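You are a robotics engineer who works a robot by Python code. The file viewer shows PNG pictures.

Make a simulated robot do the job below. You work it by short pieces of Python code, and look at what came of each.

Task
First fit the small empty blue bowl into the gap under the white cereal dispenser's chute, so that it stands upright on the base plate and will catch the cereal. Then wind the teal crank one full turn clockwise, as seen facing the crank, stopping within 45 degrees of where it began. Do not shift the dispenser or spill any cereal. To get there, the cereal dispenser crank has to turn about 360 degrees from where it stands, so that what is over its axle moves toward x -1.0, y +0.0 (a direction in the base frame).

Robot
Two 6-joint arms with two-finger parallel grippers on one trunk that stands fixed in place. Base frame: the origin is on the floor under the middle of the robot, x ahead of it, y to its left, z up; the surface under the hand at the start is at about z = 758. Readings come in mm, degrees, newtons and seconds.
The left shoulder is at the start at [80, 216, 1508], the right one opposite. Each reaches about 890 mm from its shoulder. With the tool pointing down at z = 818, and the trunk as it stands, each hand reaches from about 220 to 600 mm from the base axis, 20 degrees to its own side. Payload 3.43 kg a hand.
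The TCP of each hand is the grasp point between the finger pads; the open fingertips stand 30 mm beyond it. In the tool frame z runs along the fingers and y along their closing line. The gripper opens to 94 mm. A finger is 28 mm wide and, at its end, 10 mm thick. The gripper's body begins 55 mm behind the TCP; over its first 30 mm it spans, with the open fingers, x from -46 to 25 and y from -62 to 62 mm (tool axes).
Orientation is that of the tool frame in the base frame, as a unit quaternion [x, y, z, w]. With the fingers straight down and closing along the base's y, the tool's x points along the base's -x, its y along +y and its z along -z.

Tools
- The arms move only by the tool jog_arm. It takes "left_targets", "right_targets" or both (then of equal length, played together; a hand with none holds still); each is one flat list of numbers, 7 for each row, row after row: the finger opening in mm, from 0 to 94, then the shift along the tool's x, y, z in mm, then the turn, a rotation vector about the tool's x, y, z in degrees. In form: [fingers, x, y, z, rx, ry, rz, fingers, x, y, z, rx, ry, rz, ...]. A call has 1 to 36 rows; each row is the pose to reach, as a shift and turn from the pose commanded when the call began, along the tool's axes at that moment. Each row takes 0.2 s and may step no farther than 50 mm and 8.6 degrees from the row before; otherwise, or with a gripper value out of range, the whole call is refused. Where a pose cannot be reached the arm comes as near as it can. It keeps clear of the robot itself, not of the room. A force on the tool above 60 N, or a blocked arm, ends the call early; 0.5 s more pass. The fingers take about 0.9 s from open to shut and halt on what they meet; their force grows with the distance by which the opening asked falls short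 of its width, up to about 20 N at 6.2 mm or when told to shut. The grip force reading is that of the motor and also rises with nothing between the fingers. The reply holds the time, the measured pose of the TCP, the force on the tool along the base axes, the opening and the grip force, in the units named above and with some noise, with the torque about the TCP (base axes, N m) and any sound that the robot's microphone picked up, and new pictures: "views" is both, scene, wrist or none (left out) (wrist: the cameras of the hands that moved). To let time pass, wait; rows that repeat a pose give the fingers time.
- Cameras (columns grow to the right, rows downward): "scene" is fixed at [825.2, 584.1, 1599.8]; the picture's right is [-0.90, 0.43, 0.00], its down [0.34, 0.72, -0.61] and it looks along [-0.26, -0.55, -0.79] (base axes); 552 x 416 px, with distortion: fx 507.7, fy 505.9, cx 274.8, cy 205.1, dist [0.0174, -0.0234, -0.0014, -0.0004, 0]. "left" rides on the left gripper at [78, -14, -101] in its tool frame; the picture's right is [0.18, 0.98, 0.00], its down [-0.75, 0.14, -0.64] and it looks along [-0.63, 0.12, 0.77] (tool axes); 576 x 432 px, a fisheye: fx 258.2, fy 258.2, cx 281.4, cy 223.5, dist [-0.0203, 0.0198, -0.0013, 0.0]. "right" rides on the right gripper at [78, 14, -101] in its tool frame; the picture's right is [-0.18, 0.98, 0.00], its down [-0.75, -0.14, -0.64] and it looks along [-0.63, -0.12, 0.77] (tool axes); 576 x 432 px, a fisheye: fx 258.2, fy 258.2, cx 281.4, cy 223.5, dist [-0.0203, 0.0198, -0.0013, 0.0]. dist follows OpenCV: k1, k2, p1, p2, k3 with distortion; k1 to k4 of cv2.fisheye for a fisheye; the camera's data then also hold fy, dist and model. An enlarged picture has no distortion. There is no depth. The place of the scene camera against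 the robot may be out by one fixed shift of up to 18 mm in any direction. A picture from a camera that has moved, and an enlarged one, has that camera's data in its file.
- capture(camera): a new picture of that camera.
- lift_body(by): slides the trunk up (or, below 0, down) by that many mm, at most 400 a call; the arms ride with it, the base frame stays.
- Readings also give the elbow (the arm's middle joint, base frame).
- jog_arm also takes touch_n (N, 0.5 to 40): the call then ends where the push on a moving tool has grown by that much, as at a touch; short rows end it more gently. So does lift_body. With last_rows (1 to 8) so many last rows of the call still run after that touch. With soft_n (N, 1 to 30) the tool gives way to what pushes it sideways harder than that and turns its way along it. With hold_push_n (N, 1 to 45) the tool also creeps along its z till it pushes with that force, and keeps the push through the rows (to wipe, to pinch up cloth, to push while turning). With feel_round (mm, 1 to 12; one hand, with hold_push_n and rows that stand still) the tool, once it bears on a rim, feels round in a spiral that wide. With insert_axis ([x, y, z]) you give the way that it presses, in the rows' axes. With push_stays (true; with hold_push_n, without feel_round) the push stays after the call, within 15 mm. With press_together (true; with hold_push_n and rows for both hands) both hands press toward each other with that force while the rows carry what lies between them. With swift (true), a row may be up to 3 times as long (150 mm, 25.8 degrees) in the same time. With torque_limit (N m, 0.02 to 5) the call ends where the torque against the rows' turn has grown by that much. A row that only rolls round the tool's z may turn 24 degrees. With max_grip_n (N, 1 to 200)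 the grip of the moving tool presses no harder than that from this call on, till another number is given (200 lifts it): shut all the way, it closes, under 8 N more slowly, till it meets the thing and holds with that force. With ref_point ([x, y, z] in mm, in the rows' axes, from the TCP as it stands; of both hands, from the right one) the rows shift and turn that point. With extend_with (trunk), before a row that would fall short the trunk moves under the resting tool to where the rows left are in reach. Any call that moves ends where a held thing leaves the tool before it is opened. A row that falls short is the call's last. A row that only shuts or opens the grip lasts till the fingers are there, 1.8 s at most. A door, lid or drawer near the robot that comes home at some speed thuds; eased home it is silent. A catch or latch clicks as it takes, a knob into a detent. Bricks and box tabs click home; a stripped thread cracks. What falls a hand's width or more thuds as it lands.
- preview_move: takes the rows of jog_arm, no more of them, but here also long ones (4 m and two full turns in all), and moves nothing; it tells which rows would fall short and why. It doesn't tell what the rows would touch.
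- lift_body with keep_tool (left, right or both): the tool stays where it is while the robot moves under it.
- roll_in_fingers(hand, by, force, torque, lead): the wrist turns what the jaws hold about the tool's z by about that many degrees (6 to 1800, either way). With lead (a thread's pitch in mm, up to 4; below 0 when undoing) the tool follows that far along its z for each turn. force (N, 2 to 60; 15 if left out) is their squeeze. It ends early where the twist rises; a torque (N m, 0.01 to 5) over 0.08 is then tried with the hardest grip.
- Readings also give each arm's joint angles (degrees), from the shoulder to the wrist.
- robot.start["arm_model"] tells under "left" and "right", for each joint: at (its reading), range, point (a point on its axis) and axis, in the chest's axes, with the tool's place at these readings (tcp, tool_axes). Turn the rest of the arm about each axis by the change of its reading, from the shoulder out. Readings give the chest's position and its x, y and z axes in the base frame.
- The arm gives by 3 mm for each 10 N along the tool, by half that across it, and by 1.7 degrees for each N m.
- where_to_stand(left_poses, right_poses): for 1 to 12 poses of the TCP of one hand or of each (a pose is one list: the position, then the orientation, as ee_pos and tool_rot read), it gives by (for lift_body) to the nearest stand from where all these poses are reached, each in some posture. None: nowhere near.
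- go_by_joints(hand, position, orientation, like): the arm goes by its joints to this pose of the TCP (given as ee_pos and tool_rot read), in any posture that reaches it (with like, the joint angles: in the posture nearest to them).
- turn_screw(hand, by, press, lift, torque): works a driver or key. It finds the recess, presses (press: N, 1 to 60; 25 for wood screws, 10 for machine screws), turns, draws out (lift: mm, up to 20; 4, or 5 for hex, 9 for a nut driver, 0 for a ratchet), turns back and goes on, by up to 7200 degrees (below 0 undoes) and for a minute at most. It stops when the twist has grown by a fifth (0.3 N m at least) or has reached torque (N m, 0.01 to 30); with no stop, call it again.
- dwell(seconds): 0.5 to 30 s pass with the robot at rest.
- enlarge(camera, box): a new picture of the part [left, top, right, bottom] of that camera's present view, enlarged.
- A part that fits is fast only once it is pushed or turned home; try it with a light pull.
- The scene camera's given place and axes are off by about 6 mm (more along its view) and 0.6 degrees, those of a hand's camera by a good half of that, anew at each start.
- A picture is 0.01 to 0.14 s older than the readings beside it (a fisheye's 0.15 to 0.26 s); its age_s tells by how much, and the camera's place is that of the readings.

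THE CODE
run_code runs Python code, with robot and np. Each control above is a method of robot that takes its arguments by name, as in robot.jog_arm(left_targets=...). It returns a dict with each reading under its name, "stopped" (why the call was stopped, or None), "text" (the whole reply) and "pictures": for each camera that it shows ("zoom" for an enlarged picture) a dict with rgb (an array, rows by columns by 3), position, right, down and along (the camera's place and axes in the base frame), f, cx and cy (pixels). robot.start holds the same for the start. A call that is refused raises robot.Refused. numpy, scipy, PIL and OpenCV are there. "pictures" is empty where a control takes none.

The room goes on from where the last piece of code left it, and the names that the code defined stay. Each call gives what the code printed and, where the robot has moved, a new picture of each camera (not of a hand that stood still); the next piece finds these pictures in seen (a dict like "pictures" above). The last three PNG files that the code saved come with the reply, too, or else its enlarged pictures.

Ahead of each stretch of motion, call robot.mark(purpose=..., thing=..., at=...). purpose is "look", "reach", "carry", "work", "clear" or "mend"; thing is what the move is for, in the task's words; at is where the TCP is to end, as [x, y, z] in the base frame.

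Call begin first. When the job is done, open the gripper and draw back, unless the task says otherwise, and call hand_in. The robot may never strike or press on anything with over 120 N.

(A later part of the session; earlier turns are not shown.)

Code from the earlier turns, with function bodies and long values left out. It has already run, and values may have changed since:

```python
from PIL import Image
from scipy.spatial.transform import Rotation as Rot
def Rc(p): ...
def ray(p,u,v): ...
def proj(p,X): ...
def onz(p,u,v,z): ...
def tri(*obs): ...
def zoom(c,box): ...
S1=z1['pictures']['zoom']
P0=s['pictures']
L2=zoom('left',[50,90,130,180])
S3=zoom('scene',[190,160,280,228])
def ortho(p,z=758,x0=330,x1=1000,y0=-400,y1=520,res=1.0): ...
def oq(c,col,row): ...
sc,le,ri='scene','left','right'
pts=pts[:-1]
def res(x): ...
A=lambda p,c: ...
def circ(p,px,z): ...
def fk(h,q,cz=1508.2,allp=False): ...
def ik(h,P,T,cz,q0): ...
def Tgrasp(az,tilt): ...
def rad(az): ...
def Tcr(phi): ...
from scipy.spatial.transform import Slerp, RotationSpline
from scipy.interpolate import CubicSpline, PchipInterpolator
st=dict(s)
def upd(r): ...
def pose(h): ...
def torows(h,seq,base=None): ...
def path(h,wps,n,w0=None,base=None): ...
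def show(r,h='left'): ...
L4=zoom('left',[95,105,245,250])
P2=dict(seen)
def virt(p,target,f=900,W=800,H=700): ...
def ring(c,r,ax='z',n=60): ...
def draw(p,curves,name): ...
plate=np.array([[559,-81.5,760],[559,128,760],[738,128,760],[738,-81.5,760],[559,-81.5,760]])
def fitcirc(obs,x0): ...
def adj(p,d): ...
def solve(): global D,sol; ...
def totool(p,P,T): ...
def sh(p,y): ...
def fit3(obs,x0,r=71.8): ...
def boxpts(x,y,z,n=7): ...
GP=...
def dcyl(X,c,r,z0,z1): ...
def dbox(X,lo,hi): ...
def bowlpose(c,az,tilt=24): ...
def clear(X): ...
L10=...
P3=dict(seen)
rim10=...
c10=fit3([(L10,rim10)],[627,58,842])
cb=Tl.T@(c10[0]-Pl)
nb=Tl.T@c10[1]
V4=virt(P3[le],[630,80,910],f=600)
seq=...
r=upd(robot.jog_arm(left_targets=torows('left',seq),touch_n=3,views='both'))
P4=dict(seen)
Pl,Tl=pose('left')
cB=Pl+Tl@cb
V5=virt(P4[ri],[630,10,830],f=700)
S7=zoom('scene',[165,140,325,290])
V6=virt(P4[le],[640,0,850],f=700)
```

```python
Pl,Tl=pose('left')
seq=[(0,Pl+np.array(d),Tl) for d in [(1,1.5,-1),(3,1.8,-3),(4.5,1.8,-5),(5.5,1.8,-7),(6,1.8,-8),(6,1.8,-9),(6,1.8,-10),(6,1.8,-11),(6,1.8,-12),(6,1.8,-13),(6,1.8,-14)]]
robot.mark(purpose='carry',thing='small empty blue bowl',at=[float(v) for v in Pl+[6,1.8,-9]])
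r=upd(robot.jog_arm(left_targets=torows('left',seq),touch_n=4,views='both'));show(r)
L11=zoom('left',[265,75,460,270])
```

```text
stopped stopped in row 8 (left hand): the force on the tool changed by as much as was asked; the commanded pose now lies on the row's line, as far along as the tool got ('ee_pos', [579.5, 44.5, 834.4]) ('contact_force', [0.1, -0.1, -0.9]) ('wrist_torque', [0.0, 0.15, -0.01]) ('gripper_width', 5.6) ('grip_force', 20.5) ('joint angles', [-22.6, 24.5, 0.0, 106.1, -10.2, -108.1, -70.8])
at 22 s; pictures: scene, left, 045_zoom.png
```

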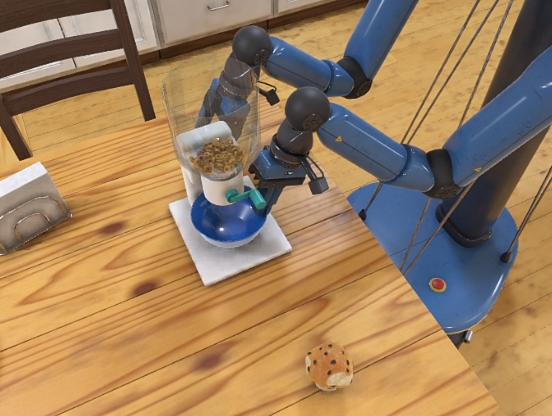

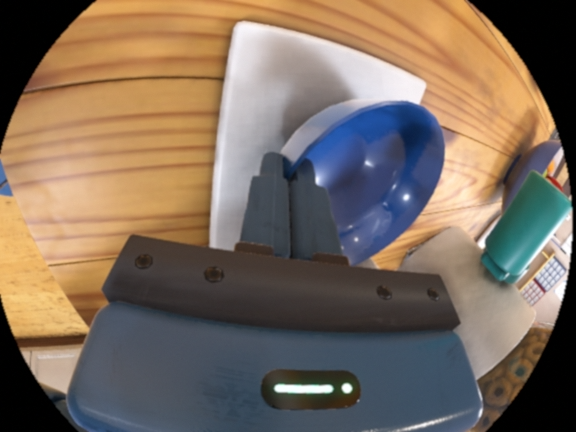

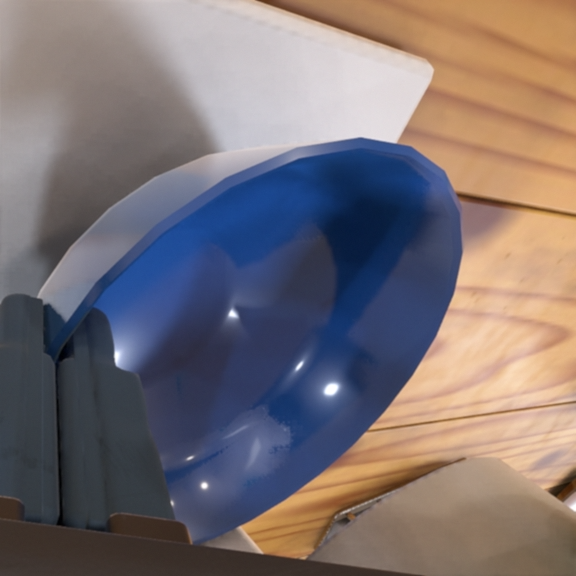

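```python
P5=dict(seen)
Pl,Tl=pose('left');cz=st['chest position'][2]
def FP(w): return np.vstack([boxpts((-14,14),(sg*w/2,sg*(w/2+11)),(-55,30),5) for sg in(1,-1)])
bowlc=np.array([649,41,826.])
def bclear(X):
    return np.hypot(np.hypot(X[:,0]-bowlc[0],X[:,1]-bowlc[1])-71,X[:,2]-bowlc[2]).min()
out=path('left',[(34,Pl-32*Tl[:,2]+[-2,0,0],Tgrasp(182,28)),(38,np.array([540,47,880.]),Tgrasp(182,34)),(44,np.array([505,62,886.]),Tgrasp(180,42))],9,w0=34)
q=st['left_joint angles']
for w,p,t in out:
    q,e=ik('left',p,t,cz,q);print(p,q,e,round(min(clear(np.vstack([GP,FP(w)])@t.T+p).values())),round(bclear(FP(w)@t.T+p)))
qa=q.copy()
HUB=np.array([650,0,916.]);RK=35.5
PRE=np.array([614.5,170,917]);qb,e=ik('left',PRE,Tcr(22),cz,[15,34,0,66,94,-105,165]);print(qb,e)
prev=None
for k in np.linspace(0,1,21):
    q=qa+(qb-qa)*k;p,t,ps=fk('left',q,cz,True);X=np.vstack([GP,FP(44)])@t.T+p
    print(p,ps[5],round(min(clear(X).values())),round(bclear(X)),round(dcyl(X,(618,374),40,750,832)),round(X[:,2].min()),round(X[:,1].min()),0 if prev is None else round(np.degrees(Rot.from_matrix(prev.T@t).magnitude()),1));prev=t
```

```text
[578.05  44.32 839.41] [ -22.98   24.64    0.    106.59  -10.72 -108.29  -70.68] 0.0 4 12
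[574.23  44.12 848.75] [ -23.39   24.47    0.    108.55  -11.4  -109.05  -70.78] 0.0 7 13
[566.75  44.04 860.75] [ -24.11   23.91    0.    111.63  -12.49 -110.02  -70.88] 0.0 17 12
[556.92  44.51 870.64] [ -25.1    22.46    0.    115.39  -14.06 -110.    -71.02] 0.0 23 23
[544.18  46.28 878.48] [ -26.24   20.29    0.    119.66  -15.87 -109.45  -71.16] 0.0 27 37
[531.52  49.21 882.3 ] [ -27.18   17.54    0.    123.69  -17.22 -107.93  -71.56] 0.0 38 45
[518.51  54.67 884.95] [ -27.78   14.37    0.    127.78  -18.18 -105.93  -72.22] 0.0 48 54
[509.56  59.4  885.87] [ -28.06   12.01    0.    130.45  -18.71 -104.28  -72.64] 0.0 54 61
[505.  62. 886.] [ -28.17   10.74    0.    131.76  -18.93 -103.34  -72.82] 0.0 58 64
[  16.55   35.3     0.     67.32   93.72 -106.14  171.17] 0.0
[505.  62. 886.] [ 367.82   61.97 1038.33] 58 64 261 842 16 0
[514.81  55.73 872.55] [ 387.38   66.62 1032.76] 54 46 251 827 9 12.9
[523.62  50.51 860.17] [ 406.7    72.71 1027.08] 49 29 249 815 6 13.2
[531.5   46.29 849.04] [ 425.67   80.21 1021.3 ] 50 13 250 807 4 13.4
[538.54  43.07 839.35] [ 444.19   89.1  1015.43] 39 1 241 801 -1 13.6
[544.84  40.83 831.24] [ 462.18   99.34 1009.47] 36 5 235 798 -2 13.9
[550.52  39.59 824.84] [ 479.54  110.89 1003.45] 29 8 231 786 -4 14.0
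[555.71  39.37 820.25] [496.17 123.72 997.36] 25 11 221 778 -4 14.2
[560.52  40.22 817.55] [512.01 137.75 991.22] 18 6 206 773 -4 14.3
[565.08  42.21 816.78] [526.95 152.94 985.03] 7 3 195 773 -4 14.5
[569.5   45.42 817.94] [540.94 169.22 978.81] 0 1 187 772 -1 14.5
[573.87  49.94 821.01] [553.89 186.53 972.57] 0 4 169 775 5 14.6
[578.28  55.9  825.95] [565.73 204.78 966.32] 0 7 150 782 13 14.6
[582.77  63.42 832.68] [576.41 223.91 960.06] 0 19 131 793 24 14.6
[587.37  72.63 841.06] [585.86 243.83 953.82] 0 13 112 808 37 14.6
[592.06  83.66 850.98] [594.05 264.46 947.59] 9 12 94 823 50 14.6
[596.83  96.63 862.26] [600.91 285.7  941.39] 21 16 78 830 61 14.5
[601.57 111.67 874.72] [606.42 307.47 935.24] 16 19 65 839 75 14.4
[606.2  128.86 888.15] [610.55 329.68 929.13] 5 24 54 845 93 14.3
[610.57 148.29 902.32] [613.25 352.22 923.09] 0 41 47 849 115 14.1
[614.5 170.  917. ] [614.53 375.   917.13] 25 65 43 857 140 13.9
at 22 s; pictures: none, as the robot has not moved
```

```python
PRE=np.array([614.5,168,917]);qb,e=ik('left',PRE,Tcr(25),cz,[15,34,0,66,94,-105,165])
qa=ik('left',out[5][1],out[5][2],cz,qa)[0]
N=36;v=np.minimum(1,np.minimum(np.arange(1,N+1),np.arange(N,0,-1))/2);ks=np.cumsum(v)/v.sum()
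sp=CubicSpline([0,.25,.5,.75,1],[out[5][1],[490,95,892],[500,150,902],[555,176,912],PRE],bc_type='natural')
kk=np.linspace(0,1,200);TT=Rot.from_matrix([fk('left',qa+(qb-qa)*k,cz)[1] for k in kk]);u=np.r_[0,np.cumsum((TT[:-1].inv()*TT[1:]).magnitude())];print(np.degrees(u[-1]));u/=u[-1]
swing=[(34+10*k,sp(k),Slerp(u,TT)(min(k,1)).as_matrix()) for k in ks]
q=qa;prev=out[5][2]
for w,p,t in swing:
    q,e=ik('left',p,t,cz,q);ps=fk('left',q,cz,True)[2];X=np.vstack([GP,FP(w)])@t.T+p
    print(p.round(),q.round(),e,ps[5].round(),round(min(clear(X).values())),round(bclear(X)),round(dcyl(X,(618,374),40,750,832)),round(X[:,2].min()),round(np.degrees(Rot.from_matrix(prev.T@t).magnitude()),1));prev=t
```

```text
274.89101718835104
[529.  52. 883.] [ -26.   18.    0.  124.  -16. -109.  -68.] 0.0 [ 411.   52. 1051.] 43 46 254 842 3.9
[523.  56. 884.] [ -25.   18.    0.  126.  -12. -111.  -61.] 0.0 [ 411.   64. 1056.] 50 49 252 842 7.9
[517.  61. 885.] [ -23.   18.    0.  127.   -8. -114.  -54.] 0.0 [ 412.   76. 1060.] 53 53 253 843 7.9
[511.  66. 886.] [ -21.   17.    0.  128.   -5. -115.  -47.] 2.3 [ 411.   89. 1062.] 59 56 256 845 7.9
[506.  71. 887.] [ -19.   16.    0.  129.   -1. -115.  -40.] 7.3 [ 408.  102. 1061.] 64 60 252 847 7.9
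[501.  76. 888.] [ -17.   15.    0.  130.    3. -115.  -32.] 12.0 [ 407.  116. 1059.] 69 64 244 850 7.9
[497.  82. 890.] [ -15.   15.    0.  131.    7. -115.  -25.] 16.2 [ 406.  130. 1058.] 75 68 238 853 7.9
[494.  88. 891.] [ -12.   14.    0.  132.   12. -115.  -18.] 20.1 [ 406.  144. 1056.] 80 73 232 857 7.9
[491.  93. 892.] [ -10.   13.    0.  132.   16. -115.  -10.] 23.6 [ 407.  159. 1054.] 86 78 228 856 7.9
[489. 100. 893.] [  -7.   13.    0.  132.   20. -115.   -3.] 26.7 [ 408.  173. 1052.] 88 84 224 855 7.9
[487. 106. 894.] [  -5.   13.    0.  131.   25. -115.    4.] 29.4 [ 411.  188. 1050.] 89 90 217 854 7.9
[487. 113. 895.] [  -2.   13.    0.  131.   29. -115.   12.] 31.8 [ 415.  203. 1048.] 91 95 207 854 7.9
[487. 119. 896.] [   0.   13.    0.  130.   34. -115.   19.] 33.8 [ 420.  217. 1045.] 92 98 198 854 7.9
[488. 126. 897.] [   3.   14.    0.  128.   38. -115.   26.] 35.4 [ 425.  231. 1043.] 90 99 189 855 7.9
[490. 132. 898.] [   5.   14.    0.  127.   42. -115.   34.] 36.6 [ 432.  245. 1040.] 88 99 183 856 7.9
[493. 139. 900.] [   7.   15.    0.  125.   46. -115.   41.] 37.4 [ 439.  258. 1037.] 88 99 177 857 7.9
[496. 145. 901.] [   9.   16.    0.  123.   49. -115.   48.] 37.7 [ 447.  271. 1034.] 82 98 172 857 7.9
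[500. 150. 902.] [  10.   17.    0.  121.   53. -115.   56.] 37.5 [ 456.  283. 1031.] 76 98 167 858 7.9
[505. 155. 903.] [  12.   18.    0.  118.   56. -115.   63.] 36.7 [ 465.  295. 1028.] 70 97 159 859 7.9
[510. 159. 904.] [  13.   19.    0.  116.   59. -115.   70.] 35.4 [ 475.  305. 1025.] 64 95 151 860 7.9
[516. 163. 906.] [  14.   20.    0.  113.   62. -115.   77.] 33.5 [ 486.  315. 1022.] 59 94 144 862 7.9
[522. 167. 907.] [  15.   22.    0.  110.   64. -115.   85.] 31.1 [ 496.  324. 1018.] 55 93 138 865 7.9
[529. 170. 908.] [  15.   23.    0.  107.   67. -115.   92.] 28.3 [ 508.  332. 1015.] 52 91 132 869 7.9
[536. 172. 909.] [  16.   24.    0.  104.   69. -115.   98.] 25.0 [ 519.  340. 1011.] 46 89 125 873 7.9
[543. 174. 910.] [  16.   26.    0.  101.   71. -115.  105.] 21.2 [ 530.  347. 1007.] 40 88 117 878 7.9
[550. 175. 911.] [  17.   27.    0.   97.   73. -115.  112.] 17.1 [ 542.  353. 1002.] 34 85 108 883 7.9
[557. 176. 912.] [  17.   29.    0.   94.   75. -115.  118.] 12.7 [553. 359. 997.] 30 83 100 884 7.9
[564. 176. 913.] [  17.   30.    0.   90.   77. -115.  125.] 8.0 [564. 363. 991.] 29 81 93 883 7.9
[571. 176. 914.] [  17.   31.    0.   87.   79. -115.  131.] 3.1 [575. 367. 985.] 29 78 87 881 7.9
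[578. 176. 914.] [  17.   32.    0.   83.   81. -114.  137.] 0.0 [585. 371. 977.] 28 75 82 880 7.9
[584. 175. 915.] [  17.   33.    0.   80.   83. -113.  143.] 0.0 [591. 373. 967.] 28 72 74 879 7.9
[591. 174. 915.] [  17.   33.    0.   78.   86. -111.  149.] 0.0 [597. 374. 956.] 27 70 67 873 7.9
[598. 172. 916.] [  17.   34.    0.   75.   88. -110.  154.] 0.0 [602. 375. 945.] 26 67 62 867 7.9
[604. 171. 916.] [  17.   34.    0.   72.   90. -108.  160.] 0.0 [607. 375. 934.] 24 65 56 862 7.9
[611. 169. 917.] [  16.   35.    0.   69.   92. -107.  166.] 0.0 [612. 374. 923.] 23 64 48 858 7.9
[614. 168. 917.] [  16.   35.    0.   68.   94. -106.  168.] 0.0 [615. 373. 917.] 23 64 43 857 3.9
at 22 s; pictures: none, as the robot has not moved
```

```python
def qk(k):
    q=qa+(qb-qa)*k
    q[0]=CubicSpline([0,.3,.6,.85,1],[qa[0],-2,16,19.5,qb[0]],bc_type='natural')(k)
    m=k**1.5;q[[1,3]]=(qa+(qb-qa)*m)[[1,3]]
    q[5]+=-3*np.sin(np.pi*k);q[1]+=3*np.sin(np.pi*k)
    return q
TT=Rot.from_matrix([fk('left',qk(k),cz)[1] for k in kk]);u=np.r_[0,np.cumsum((TT[:-1].inv()*TT[1:]).magnitude())];print(np.degrees(u[-1]));u/=u[-1]
swing=[];prev=out[5][2]
for k in ks:
    q=qk(np.interp(k,u,kk));p,t,ps=fk('left',q,cz,True);t=Rot.from_matrix(t).as_matrix();w=34+6*k;swing.append((w,p,t));X=np.vstack([GP,FP(w)])@t.T+p
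    print(p.round(),q.round(),ps[5].round(),round(min(clear(X).values())),round(bclear(X)),round(dcyl(X,(618,374),40,750,832)),round(X[:,2].min()),round(np.degrees(Rot.from_matrix(prev.T@t).magnitude()),1));prev=t
print('cup',onz(P0[le],290,225,755))
```

```text
285.75910764874664
[534.  54. 882.] [ -26.   18.    0.  124.  -16. -108.  -68.] [ 415.   53. 1049.] 38 43 250 841 4.1
[540.  63. 881.] [ -23.   18.    0.  123.  -12. -108.  -61.] [ 424.   67. 1050.] 35 39 240 839 8.2
[546.  72. 880.] [ -21.   19.    0.  123.   -9. -108.  -54.] [ 433.   81. 1050.] 31 34 232 837 8.2
[552.  81. 878.] [ -18.   19.    0.  122.   -6. -109.  -47.] [ 442.   96. 1051.] 27 31 225 836 8.2
[558.  90. 877.] [ -16.   20.    0.  121.   -3. -109.  -40.] [ 451.  110. 1051.] 26 28 219 836 8.2
[563.  99. 876.] [ -13.   20.    0.  120.    0. -109.  -34.] [ 460.  125. 1051.] 21 26 204 836 8.2
[568. 109. 874.] [ -11.   21.    0.  119.    4. -109.  -27.] [ 468.  140. 1051.] 20 26 189 836 8.2
[573. 118. 873.] [  -9.   21.    0.  118.    7. -109.  -20.] [ 476.  156. 1050.] 24 25 176 838 8.2
[577. 127. 872.] [  -6.   22.    0.  117.   10. -110.  -13.] [ 484.  171. 1049.] 23 26 165 839 8.2
[581. 137. 871.] [  -4.   22.    0.  116.   13. -110.   -6.] [ 491.  187. 1048.] 22 28 154 835 8.2
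[585. 146. 870.] [  -2.   23.    0.  114.   16. -110.    1.] [ 498.  203. 1047.] 23 31 145 832 8.2
[588. 155. 870.] [   0.   23.    0.  113.   19. -110.    8.] [ 504.  219. 1045.] 22 34 135 830 8.2
[591. 163. 869.] [   2.   24.    0.  112.   23. -110.   15.] [ 510.  234. 1043.] 28 38 123 828 8.2
[594. 172. 869.] [   4.   25.    0.  110.   26. -110.   22.] [ 515.  250. 1041.] 38 43 111 826 8.2
[596. 180. 869.] [   6.   25.    0.  109.   29. -110.   28.] [ 520.  265. 1039.] 45 48 100 826 8.2
[598. 187. 869.] [   8.   26.    0.  107.   32. -110.   35.] [ 525.  280. 1036.] 48 53 92 826 8.2
[599. 194. 869.] [  10.   26.    0.  105.   35. -110.   42.] [ 529.  295. 1033.] 52 59 85 827 8.2
[601. 200. 870.] [  12.   27.    0.  104.   39. -110.   49.] [ 533.  309. 1029.] 58 64 81 827 8.2
[602. 205. 870.] [  13.   27.    0.  102.   42. -110.   56.] [ 537.  322. 1026.] 60 70 79 826 8.2
[603. 209. 871.] [  14.   28.    0.  100.   45. -110.   63.] [ 540.  334. 1021.] 64 76 74 827 8.2
[604. 213. 873.] [  16.   28.    0.   98.   48. -110.   70.] [ 544.  346. 1017.] 67 81 68 829 8.2
[604. 216. 874.] [  17.   29.    0.   96.   51. -109.   77.] [ 548.  356. 1012.] 70 85 65 831 8.2
[605. 217. 876.] [  18.   29.    0.   94.   55. -109.   84.] [ 552.  366. 1007.] 73 89 64 835 8.2
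[606. 218. 878.] [  18.   30.    0.   92.   58. -109.   91.] [ 555.  374. 1001.] 75 91 64 839 8.2
[606. 218. 880.] [  19.   30.    0.   90.   61. -109.   98.] [560. 381. 995.] 75 93 63 845 8.2
[607. 216. 883.] [  19.   31.    0.   88.   64. -109.  105.] [564. 386. 989.] 71 94 60 852 8.2
[607. 214. 886.] [  20.   31.    0.   86.   67. -108.  111.] [568. 391. 982.] 65 93 57 859 8.2
[608. 211. 889.] [  20.   32.    0.   84.   71. -108.  118.] [573. 394. 975.] 59 91 55 860 8.2
[609. 207. 892.] [  20.   32.    0.   82.   74. -108.  125.] [578. 395. 968.] 53 87 54 861 8.2
[609. 202. 896.] [  20.   33.    0.   80.   77. -108.  132.] [584. 395. 961.] 47 82 53 863 8.2
[610. 196. 899.] [  19.   33.    0.   78.   80. -107.  139.] [590. 393. 953.] 42 76 51 865 8.2
[611. 190. 903.] [  19.   34.    0.   75.   83. -107.  145.] [595. 390. 945.] 37 71 48 862 8.2
[612. 183. 907.] [  18.   34.    0.   73.   86. -107.  152.] [601. 386. 937.] 32 67 48 859 8.2
[613. 177. 911.] [  17.   35.    0.   71.   89. -106.  159.] [607. 381. 929.] 28 65 51 857 8.2
[614. 171. 915.] [  17.   35.    0.   69.   92. -106.  165.] [612. 376. 921.] 24 65 46 856 8.2
[615. 168. 917.] [  16.   35.    0.   68.   94. -106.  168.] [615. 373. 917.] 22 65 43 857 4.1
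cup [841.47 399.24 755.  ]
at 22 s; pictures: none, as the robot has not moved
```

```python
o2=path('left',[(34,Pl-32*Tl[:,2]+[-3,0,0],Tgrasp(182,29)),(34,out[5][1],out[5][2])],7,w0=34)
rows=torows('left',[(34,Pl,Tl)]+o2);pv=robot.preview_move(left_targets=rows)['text'];print(pv)
if 'every row' in pv:
    robot.mark(purpose='clear',thing='small empty blue bowl',at=[float(v) for v in out[5][1]])
    r=upd(robot.jog_arm(left_targets=rows,views='both'));show(r);print([l for l in r['text'].split('\n') if 'sound' in l or 'hear' in l])
    S8=zoom('scene',[165,140,325,290])
```

```text
every row is in reach
stopped None ('ee_pos', [528.9, 50.1, 881.4]) ('contact_force', [-0.5, 0.4, 0.2]) ('wrist_torque', [-0.02, -0.01, 0.02]) ('gripper_width', 34.3) ('grip_force', 0.0) ('joint angles', [-27.2, 17.2, 0.0, 124.2, -17.5, -108.1, -71.7])
[]
at 25 s; pictures: scene, left, 049_zoom.png
```

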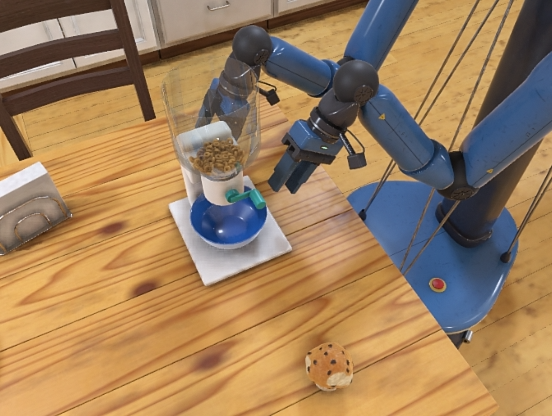

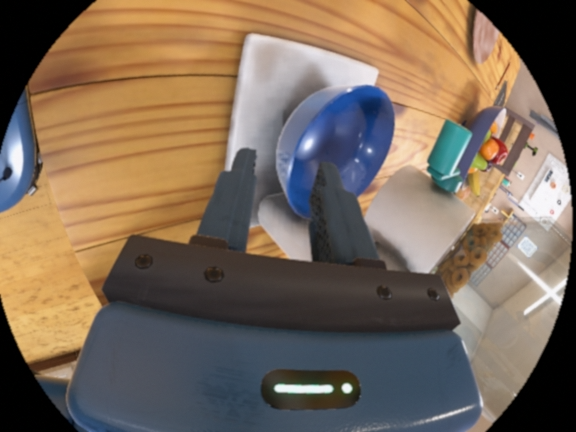

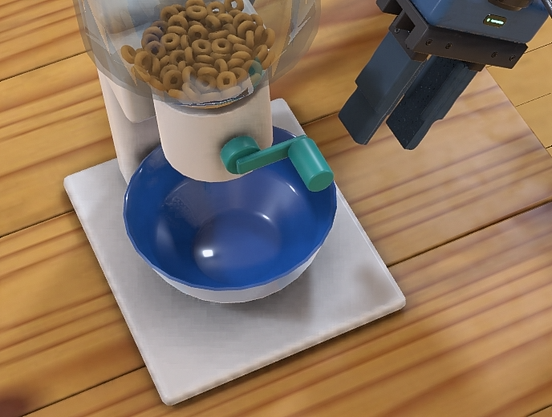

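```python
P6=dict(seen)
cb_=circ(A(S8,sc),[(123,205),(131,178),(130,240),(158,272),(200,290),(250,289),(300,266),(328,232),(336,200)],827);print(cb_)
print([onz(A(S8,sc),*q,764) for q in[(64,179),(166,401),(406,302)]],[onz(A(S1,sc),*q,764) for q in[(116,193),(213,403),(438,309)]])
L12=zoom('left',[405,100,495,205])
sw=[(w,p+np.array([-12,0,6])*np.sin(np.pi*k),t) for (w,p,t),k in zip(swing,ks)]
rows=torows('left',sw);pv=robot.preview_move(left_targets=rows)['text'];print(pv)
if 'every row' in pv and np.hypot(cb_[0][0]-649,cb_[0][1]-28)<18:
    robot.mark(purpose='reach',thing='teal crank',at=[614.5,120.,917.])
    r=upd(robot.jog_arm(left_targets=rows,views='both'));show(r)
    L13=zoom('left',[190,50,390,250])
```

```text
(array([650.73,  39.64,  71.68]), np.float64(0.5))
[array([738.66, -78.98, 764.  ]), array([738.21, 127.06, 764.  ]), array([560.28, 128.16, 764.  ])] [array([738.47, -80.  , 764.  ]), array([737.71, 128.14, 764.  ]), array([559.31, 128.36, 764.  ])]
left hand would fall short: row 24 (row 24: joint 5 at its end (1 is at the shoulder); short by 4.0 mm and 337.0 degrees; another posture of the arm reaches the last pose; with extend_with the robot looks for a place from which the rows are in reach)
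at 25 s; pictures: scene, 051_zoom.png
```

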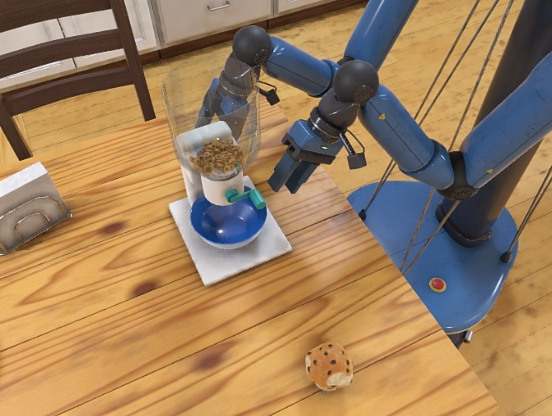

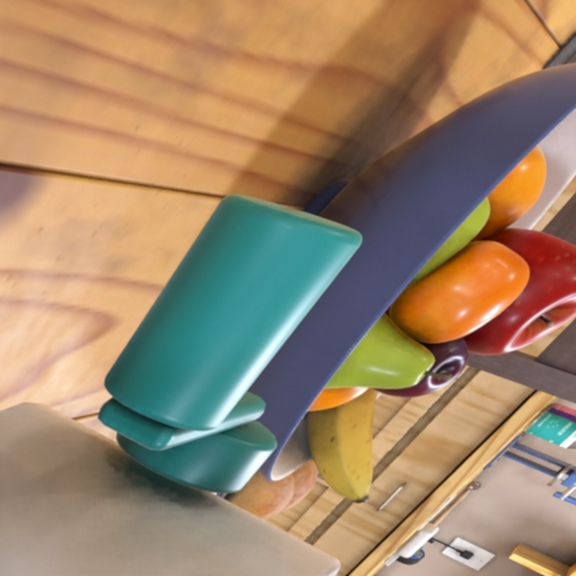

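```python
def torows(h,seq,base=None):
    P,T=base or pose(h);out=[];pv=np.zeros(3)
    for w,p,t in seq:
        rv=np.degrees(Rot.from_matrix(T.T@t).as_rotvec());n=np.linalg.norm(rv)
        if n>1e-6:
            alt=rv-360*rv/n
            if np.linalg.norm(alt-pv)<np.linalg.norm(rv-pv): rv=alt
        pv=rv;out+=[float(w),*(T.T@(p-P)),*rv]
    return [float(v) for v in out]
rows=torows('left',sw);a=np.array(rows).reshape(-1,7);print(np.linalg.norm(np.diff(a[:,4:],axis=0),axis=1))
pv=robot.preview_move(left_targets=rows)['text'];print(pv)
if 'every row' in pv:
    robot.mark(purpose='reach',thing='teal crank',at=[614.5,120.,917.])
    r=upd(robot.jog_arm(left_targets=rows,views='both'));show(r)
    L13=zoom('left',[190,50,390,250])
```

```text
[ 8.16  8.16  8.16  8.16  8.17  8.17  8.17  8.17  8.17  8.18  8.18  8.19
  8.21  8.23  8.25  8.29  8.35  8.43  8.54  8.69  8.89  9.16  9.51  9.95
 10.5  11.16 11.94 12.83 13.82 14.88 15.97 17.05 18.08 19.04  9.85]
every row is in reach
stopped None ('ee_pos', [615.5, 166.7, 918.2]) ('contact_force', [0.3, -1.6, 0.5]) ('wrist_torque', [-0.02, 0.02, 0.02]) ('gripper_width', 40.4) ('grip_force', 0.0) ('joint angles', [16.2, 35.4, 0.0, 67.5, 93.8, -105.8, 168.5])
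at 32 s; pictures: scene, left, 056_zoom.png
```

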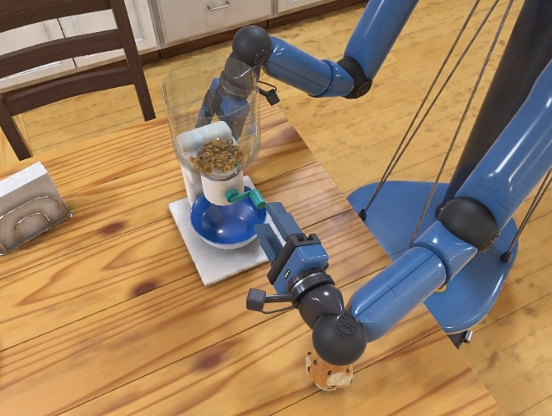

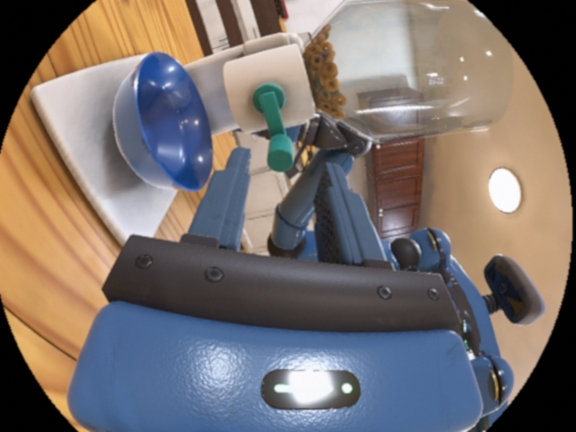

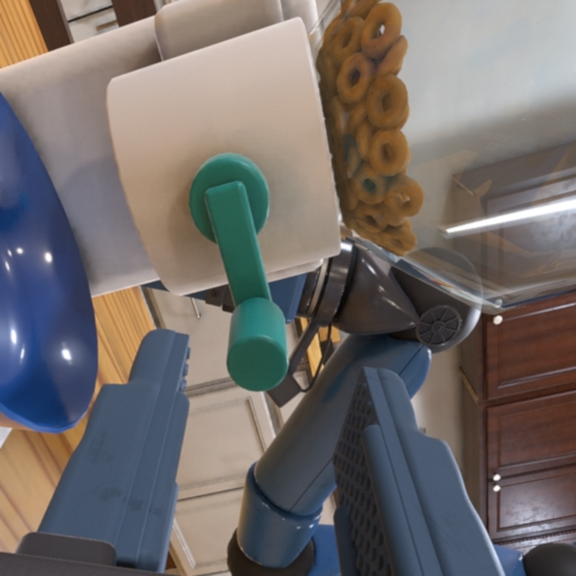

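```python
P7=dict(seen)
print('nominal knob',tri((L13,257,363),(L12,296,215),(L4,236,455)))
print('nominal hub',tri((L13,228,198),(L12,200,442)),tri((L13,228,198),(L4,376,460)))
pts[9][1].append((le,L13,257,363));pts[9][1].append((le,L12,296,215))
pts.append(('F',[(le,L13,228,198),(sc,S3,268,232),(le,L2,399,436)]))
pts.append(('F',[(le,L13,241,182),(sc,S3,254,234),(le,L2,404,457)]))
pts[6][1].append((le,L10,6,10));pts[7][1].append((le,L10,421,120));pts[7][1].append((le,P7[le],35,88))
solve()
def ony(p,u,v,y):
    o,d=ray(p,u,v);return o+d*(y-o[1])/d[1]
for c in (L13,A(L13,le)):
    print(ony(c,257,363,116),ony(c,228,198,77),'dia',np.linalg.norm(ony(c,227,365,115)-ony(c,288,361,115)))
```

```text
nominal knob (array([621.45, 119.37, 917.4 ]), [2.9, 2.0, 2.0])
nominal hub (array([656.07,  76.84, 918.31]), [1.2, 1.2]) (array([657.5 ,  84.66, 920.35]), [0.3, 0.3])
[[ 6.27  6.89  6.85  0.02  0.1   0.23]
 [-1.54  4.09  0.03 -0.28  0.13 -0.61]
 [ 2.83  6.38  4.26  0.09  0.1  -0.25]] [756.46 765.48] 39.40016540657136
[[ 857.74  -76.92  756.47]
 [ 781.69  261.59  756.45]
 [ 589.39 -112.64  756.47]
 [ 399.71  384.08  756.46]
 [ 401.51  -57.4   756.45]
 [ 561.49  -79.31  765.43]
 [ 560.31  128.22  765.49]
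 [ 738.93  128.44  765.52]
 [ 739.93  -79.17  765.49]
 [ 615.    115.44  917.76]
 [ 610.94   80.58  921.5 ]
 [ 401.5    89.73  756.44]
 [ 651.47   77.78  916.14]
 [ 656.31   81.28  921.68]]
[621.6  116.   919.51] [656.32  77.   919.52] dia 17.3014879096182
[616.82 116.   916.62] [652.25  77.   916.14] dia 17.641686763092075
at 32 s; pictures: none, as the robot has not moved
```

```python
HUB=np.array([652.,120,916.5]);RK=35.5
def Kp(ph): return HUB+Rot.from_rotvec([0,-np.radians(ph),0]).apply([-RK,0,0])
seq=path('left',[(40,Kp(0),Tcr(25))],6,w0=40)+[(21,Kp(0),Tcr(25))]
rows=torows('left',seq);pv=robot.preview_move(left_targets=rows)['text'];print(pv)
if 'every row' in pv:
    robot.mark(purpose='reach',thing='teal crank',at=[float(v) for v in Kp(0)])
    r=upd(robot.jog_arm(left_targets=rows,views='both'));show(r);print([l for l in r['text'].split('\n') if 'allow' in l])
    L14=zoom('left',[200,70,380,250]);S9=zoom('scene',[165,140,325,290])
```

```text
every row is in reach
stopped None ('ee_pos', [618.6, 120.9, 917.8]) ('contact_force', [0.0, 0.2, -0.6]) ('wrist_torque', [-0.03, 0.01, 0.02]) ('gripper_width', 21.5) ('grip_force', 0.1) ('joint angles', [11.6, 33.6, 0.0, 70.4, 92.8, -101.2, 169.3])
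["left joints allow a turn about the tool's z of: [340.0, 0.0]"]
at 35 s; pictures: scene, left, 060_zoom.png, 061_zoom.png
```

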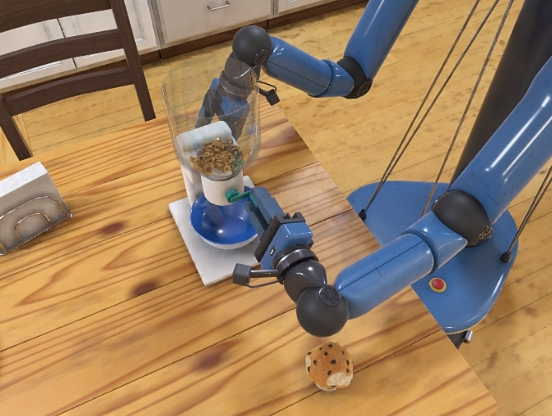

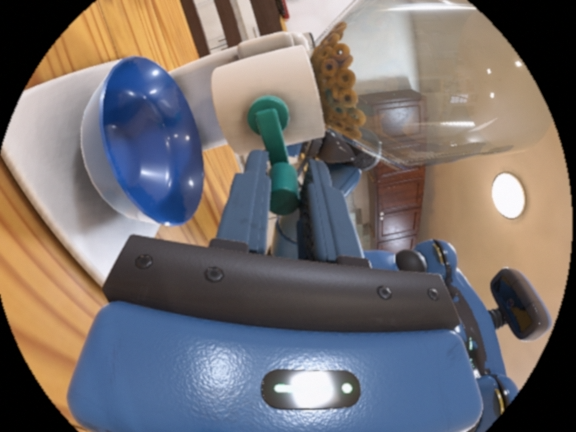

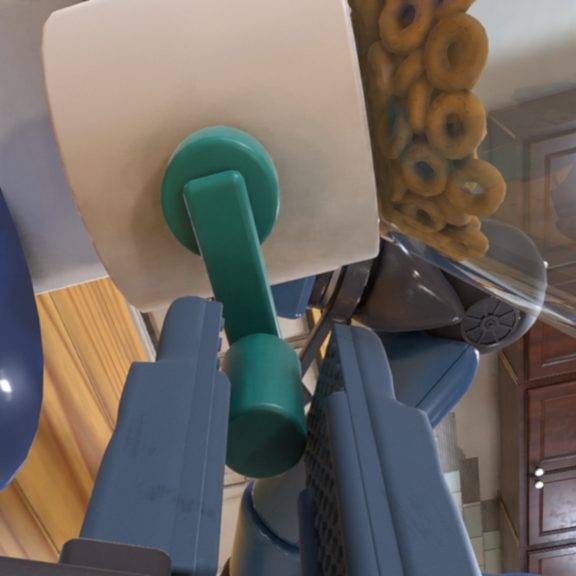

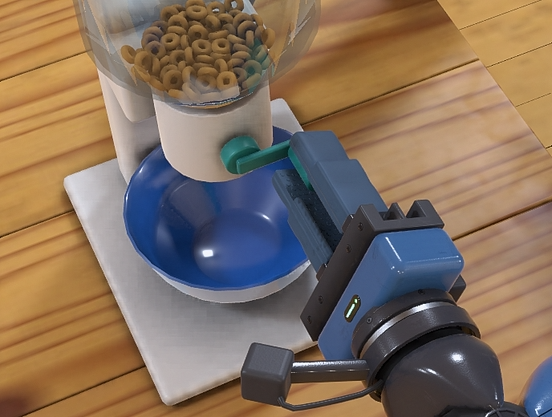

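```python
Pl,Tl=pose('left');print('knob in tool',Tl.T@(ony(A(L14,le),266,440,116)-Pl))
def crank(phs): return [(21,Kp(p),Tcr(p+25*np.exp(-p/40))) for p in phs]
phs=np.r_[3,9,np.linspace(17,180,21)]
rows=torows('left',crank(phs),base=((Pl+Kp(0))/2,Tl));pv=robot.preview_move(left_targets=rows)['text'];print(pv)
if 'every row' in pv:
    robot.mark(purpose='work',thing='teal crank',at=[float(v) for v in Kp(180)])
    r=upd(robot.jog_arm(left_targets=rows,touch_n=9,views='both'));show(r);print(r['text'].split('\n')[-4:])
    L15=zoom('left',[200,70,380,250]);S10=zoom('scene',[165,140,325,290])
```

```text
knob in tool [-2.73  0.62  4.91]
every row is in reach
stopped None ('ee_pos', [688.2, 121.8, 915.6]) ('contact_force', [1.1, -0.1, -0.8]) ('wrist_torque', [0.02, -0.01, 0.03]) ('gripper_width', 21.4) ('grip_force', 0.3) ('joint angles', [10.4, 49.4, 0.0, 40.8, 90.2, -100.2, -0.4])
["left joints allow a turn about the tool's z of: [170.0, -170.0]", 'trunk travel left (down, up): [-490.0, 350.0]', 'chest position: [-0.1, 0.0, 1157.9]', 'chest axes: [[1.0, 0.0, -0.0002], [0.0, 1.0, 0.0], [0.0002, 0.0, 1.0]]']
at 40 s; pictures: scene, left, 065_zoom.png, 066_zoom.png
```

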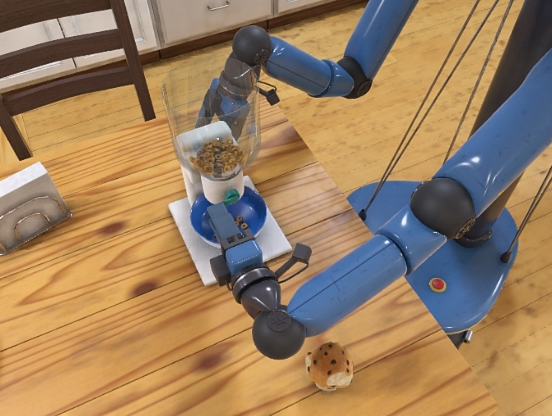

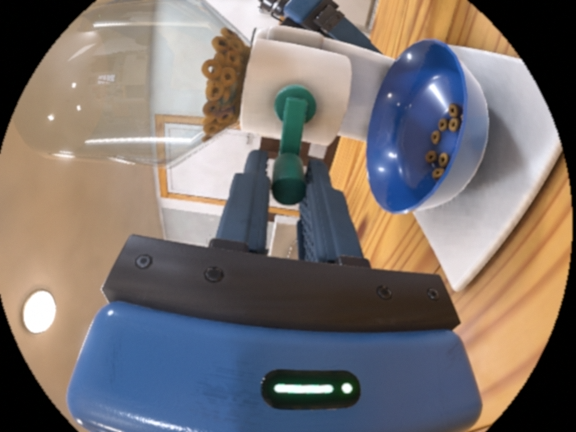

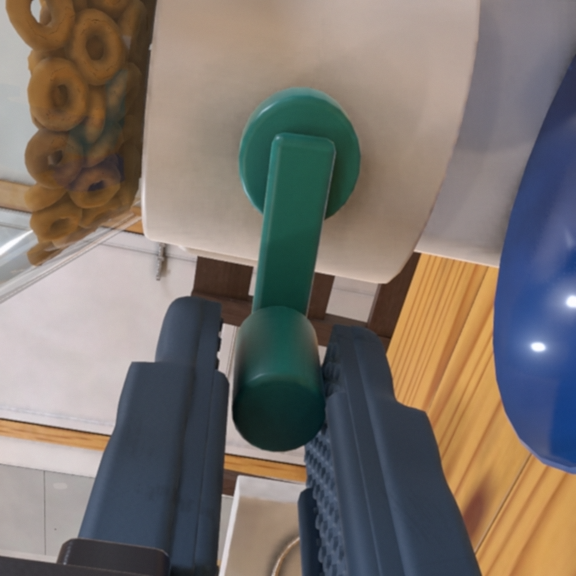

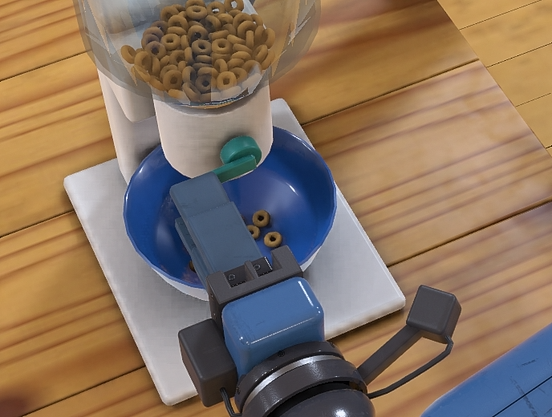

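```python
Pl,Tl=pose('left');print('knob in tool',Tl.T@(ony(A(L15,le),279,411,116)-Pl),'hub',ony(A(L15,le),300,157,77),ony(A(L14,le),220,197,77))
phs=np.r_[184,np.linspace(191,352,21),359,363]
seq=[(21,Kp(p),Tcr(min(p,360))) for p in phs]
rows=torows('left',seq,base=((Pl+Kp(180))/2,Tl));pv=robot.preview_move(left_targets=rows)['text'];print(pv)
if 'every row' in pv:
    robot.mark(purpose='work',thing='teal crank',at=[float(v) for v in Kp(363)])
    r=upd(robot.jog_arm(left_targets=rows,touch_n=9,views='both'));show(r);print(r['text'].split('\n')[-4:])
    L16=zoom('left',[200,70,380,250]);S11=zoom('scene',[165,140,325,290])
```

```text
knob in tool [5.3  0.8  5.78] hub [648.3   77.   917.04] [650.63  77.   915.86]
every row is in reach
stopped None ('ee_pos', [616.1, 120.5, 915.4]) ('contact_force', [-0.6, -0.2, -0.4]) ('wrist_torque', [-0.03, 0.0, 0.0]) ('gripper_width', 21.4) ('grip_force', 0.1) ('joint angles', [11.6, 33.3, 0.0, 70.6, 92.6, -101.3, -165.6])
["left joints allow a turn about the tool's z of: [0.0, -330.0]", 'trunk travel left (down, up): [-490.0, 350.0]', 'chest position: [-0.0, 0.0, 1157.9]', 'chest axes: [[1.0, 0.0, -0.0003], [0.0, 1.0, 0.0], [0.0003, 0.0, 1.0]]']
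at 45 s; pictures: scene, left, 070_zoom.png, 071_zoom.png
```

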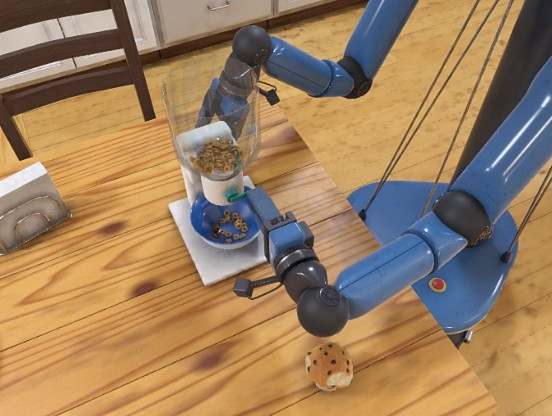

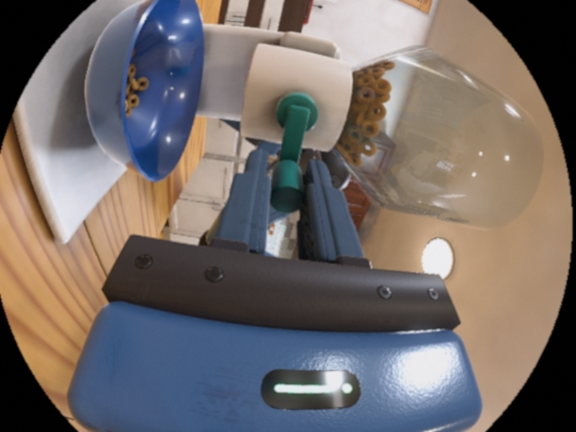

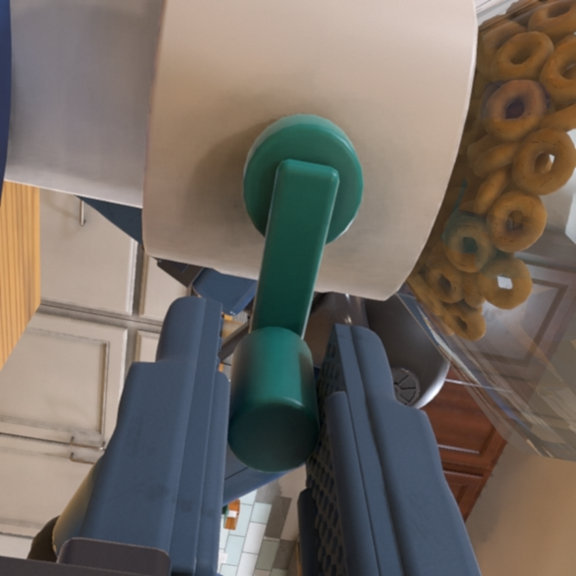

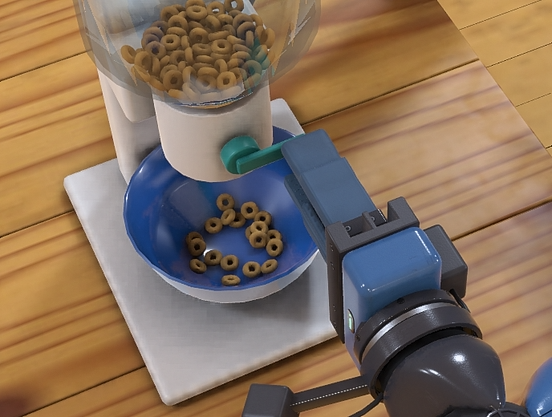

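```python
Pl,Tl=pose('left');print('knob now',ony(A(L16,le),274,433,116),'before',ony(A(L14,le),266,440,116))
end=np.array([600,215,950.])
seq=[(40,Pl,Tl)]+path('left',[(60,Pl+[0,45,0],Tl),(94,end,Tl)],8,w0=40)
rows=torows('left',seq);pv=robot.preview_move(left_targets=rows)['text'];print(pv)
if 'every row' in pv:
    robot.mark(purpose='clear',thing='teal crank',at=[float(v) for v in end])
    r=upd(robot.jog_arm(left_targets=rows,views='both'));show(r)
    S12=zoom('scene',[165,140,325,290]);Image.fromarray(np.hstack([S8['rgb'],S12['rgb']])).save('cmp.png')
    Image.fromarray(np.hstack([P2[ri]['rgb'],robot.capture(camera='right')['pictures']['right']['rgb']])).save('rcmp.png')
```

```text
knob now [617.65 116.   915.97] before [615.85 116.   917.21]
every row is in reach
stopped None ('ee_pos', [598.8, 215.8, 948.6]) ('contact_force', [-0.4, 0.3, 0.0]) ('wrist_torque', [-0.02, 0.01, 0.01]) ('gripper_width', 93.9) ('grip_force', 0.1) ('joint angles', [21.6, 36.1, 0.0, 71.9, 96.6, -110.3, -160.6])
at 48 s; pictures: scene, left, cmp.png, rcmp.png
```

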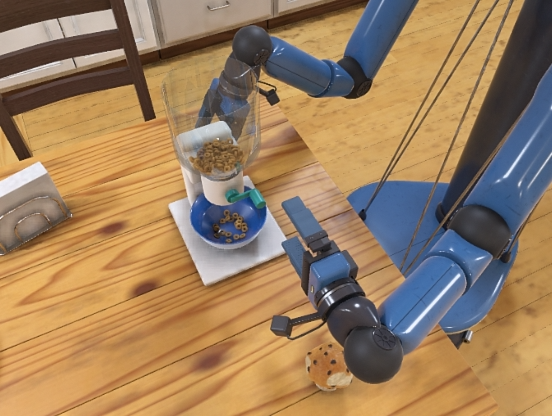

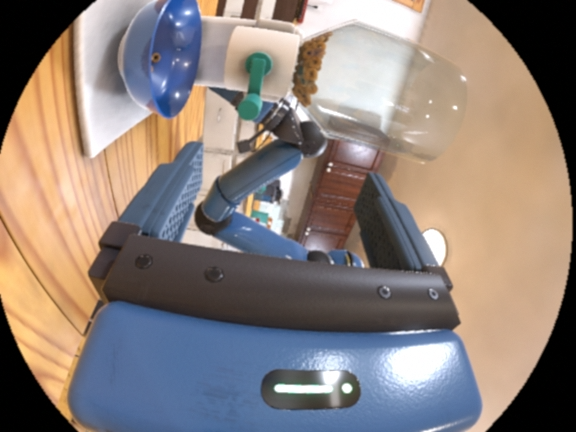

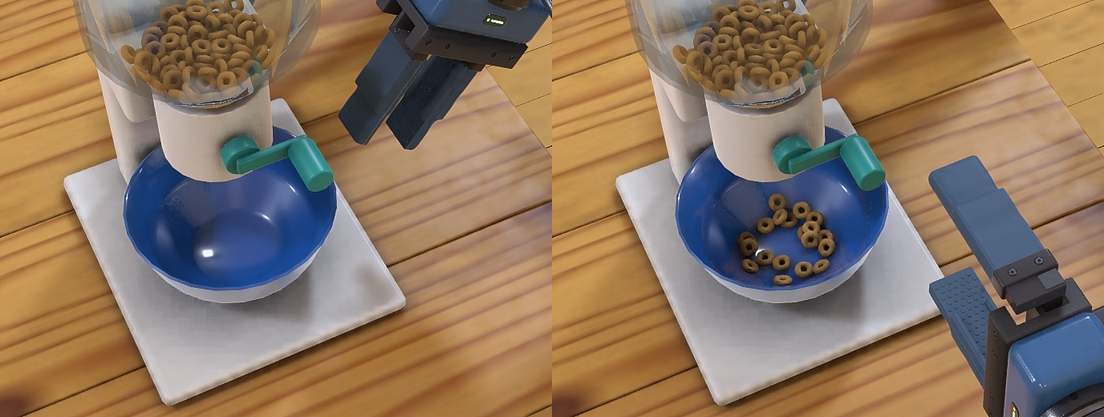

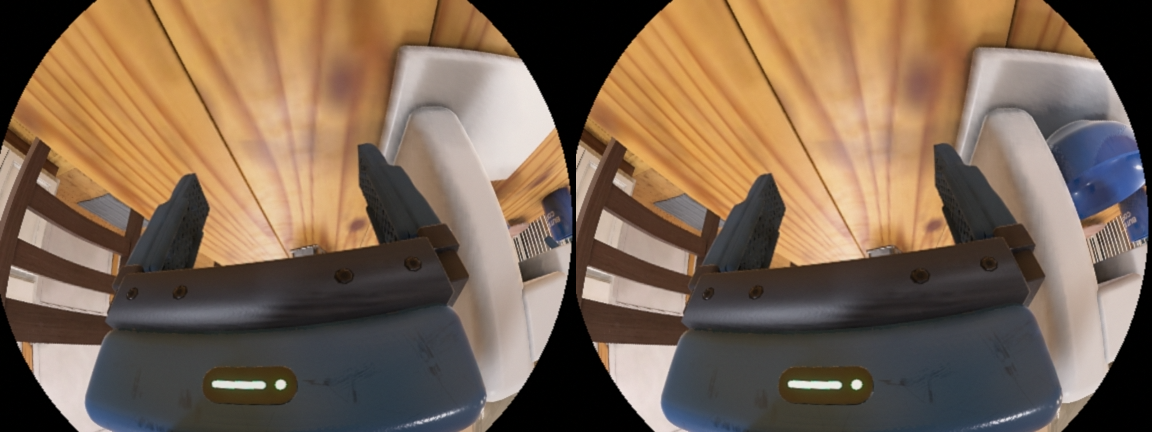

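Request:
hand_in()

```text
Handed in.
```

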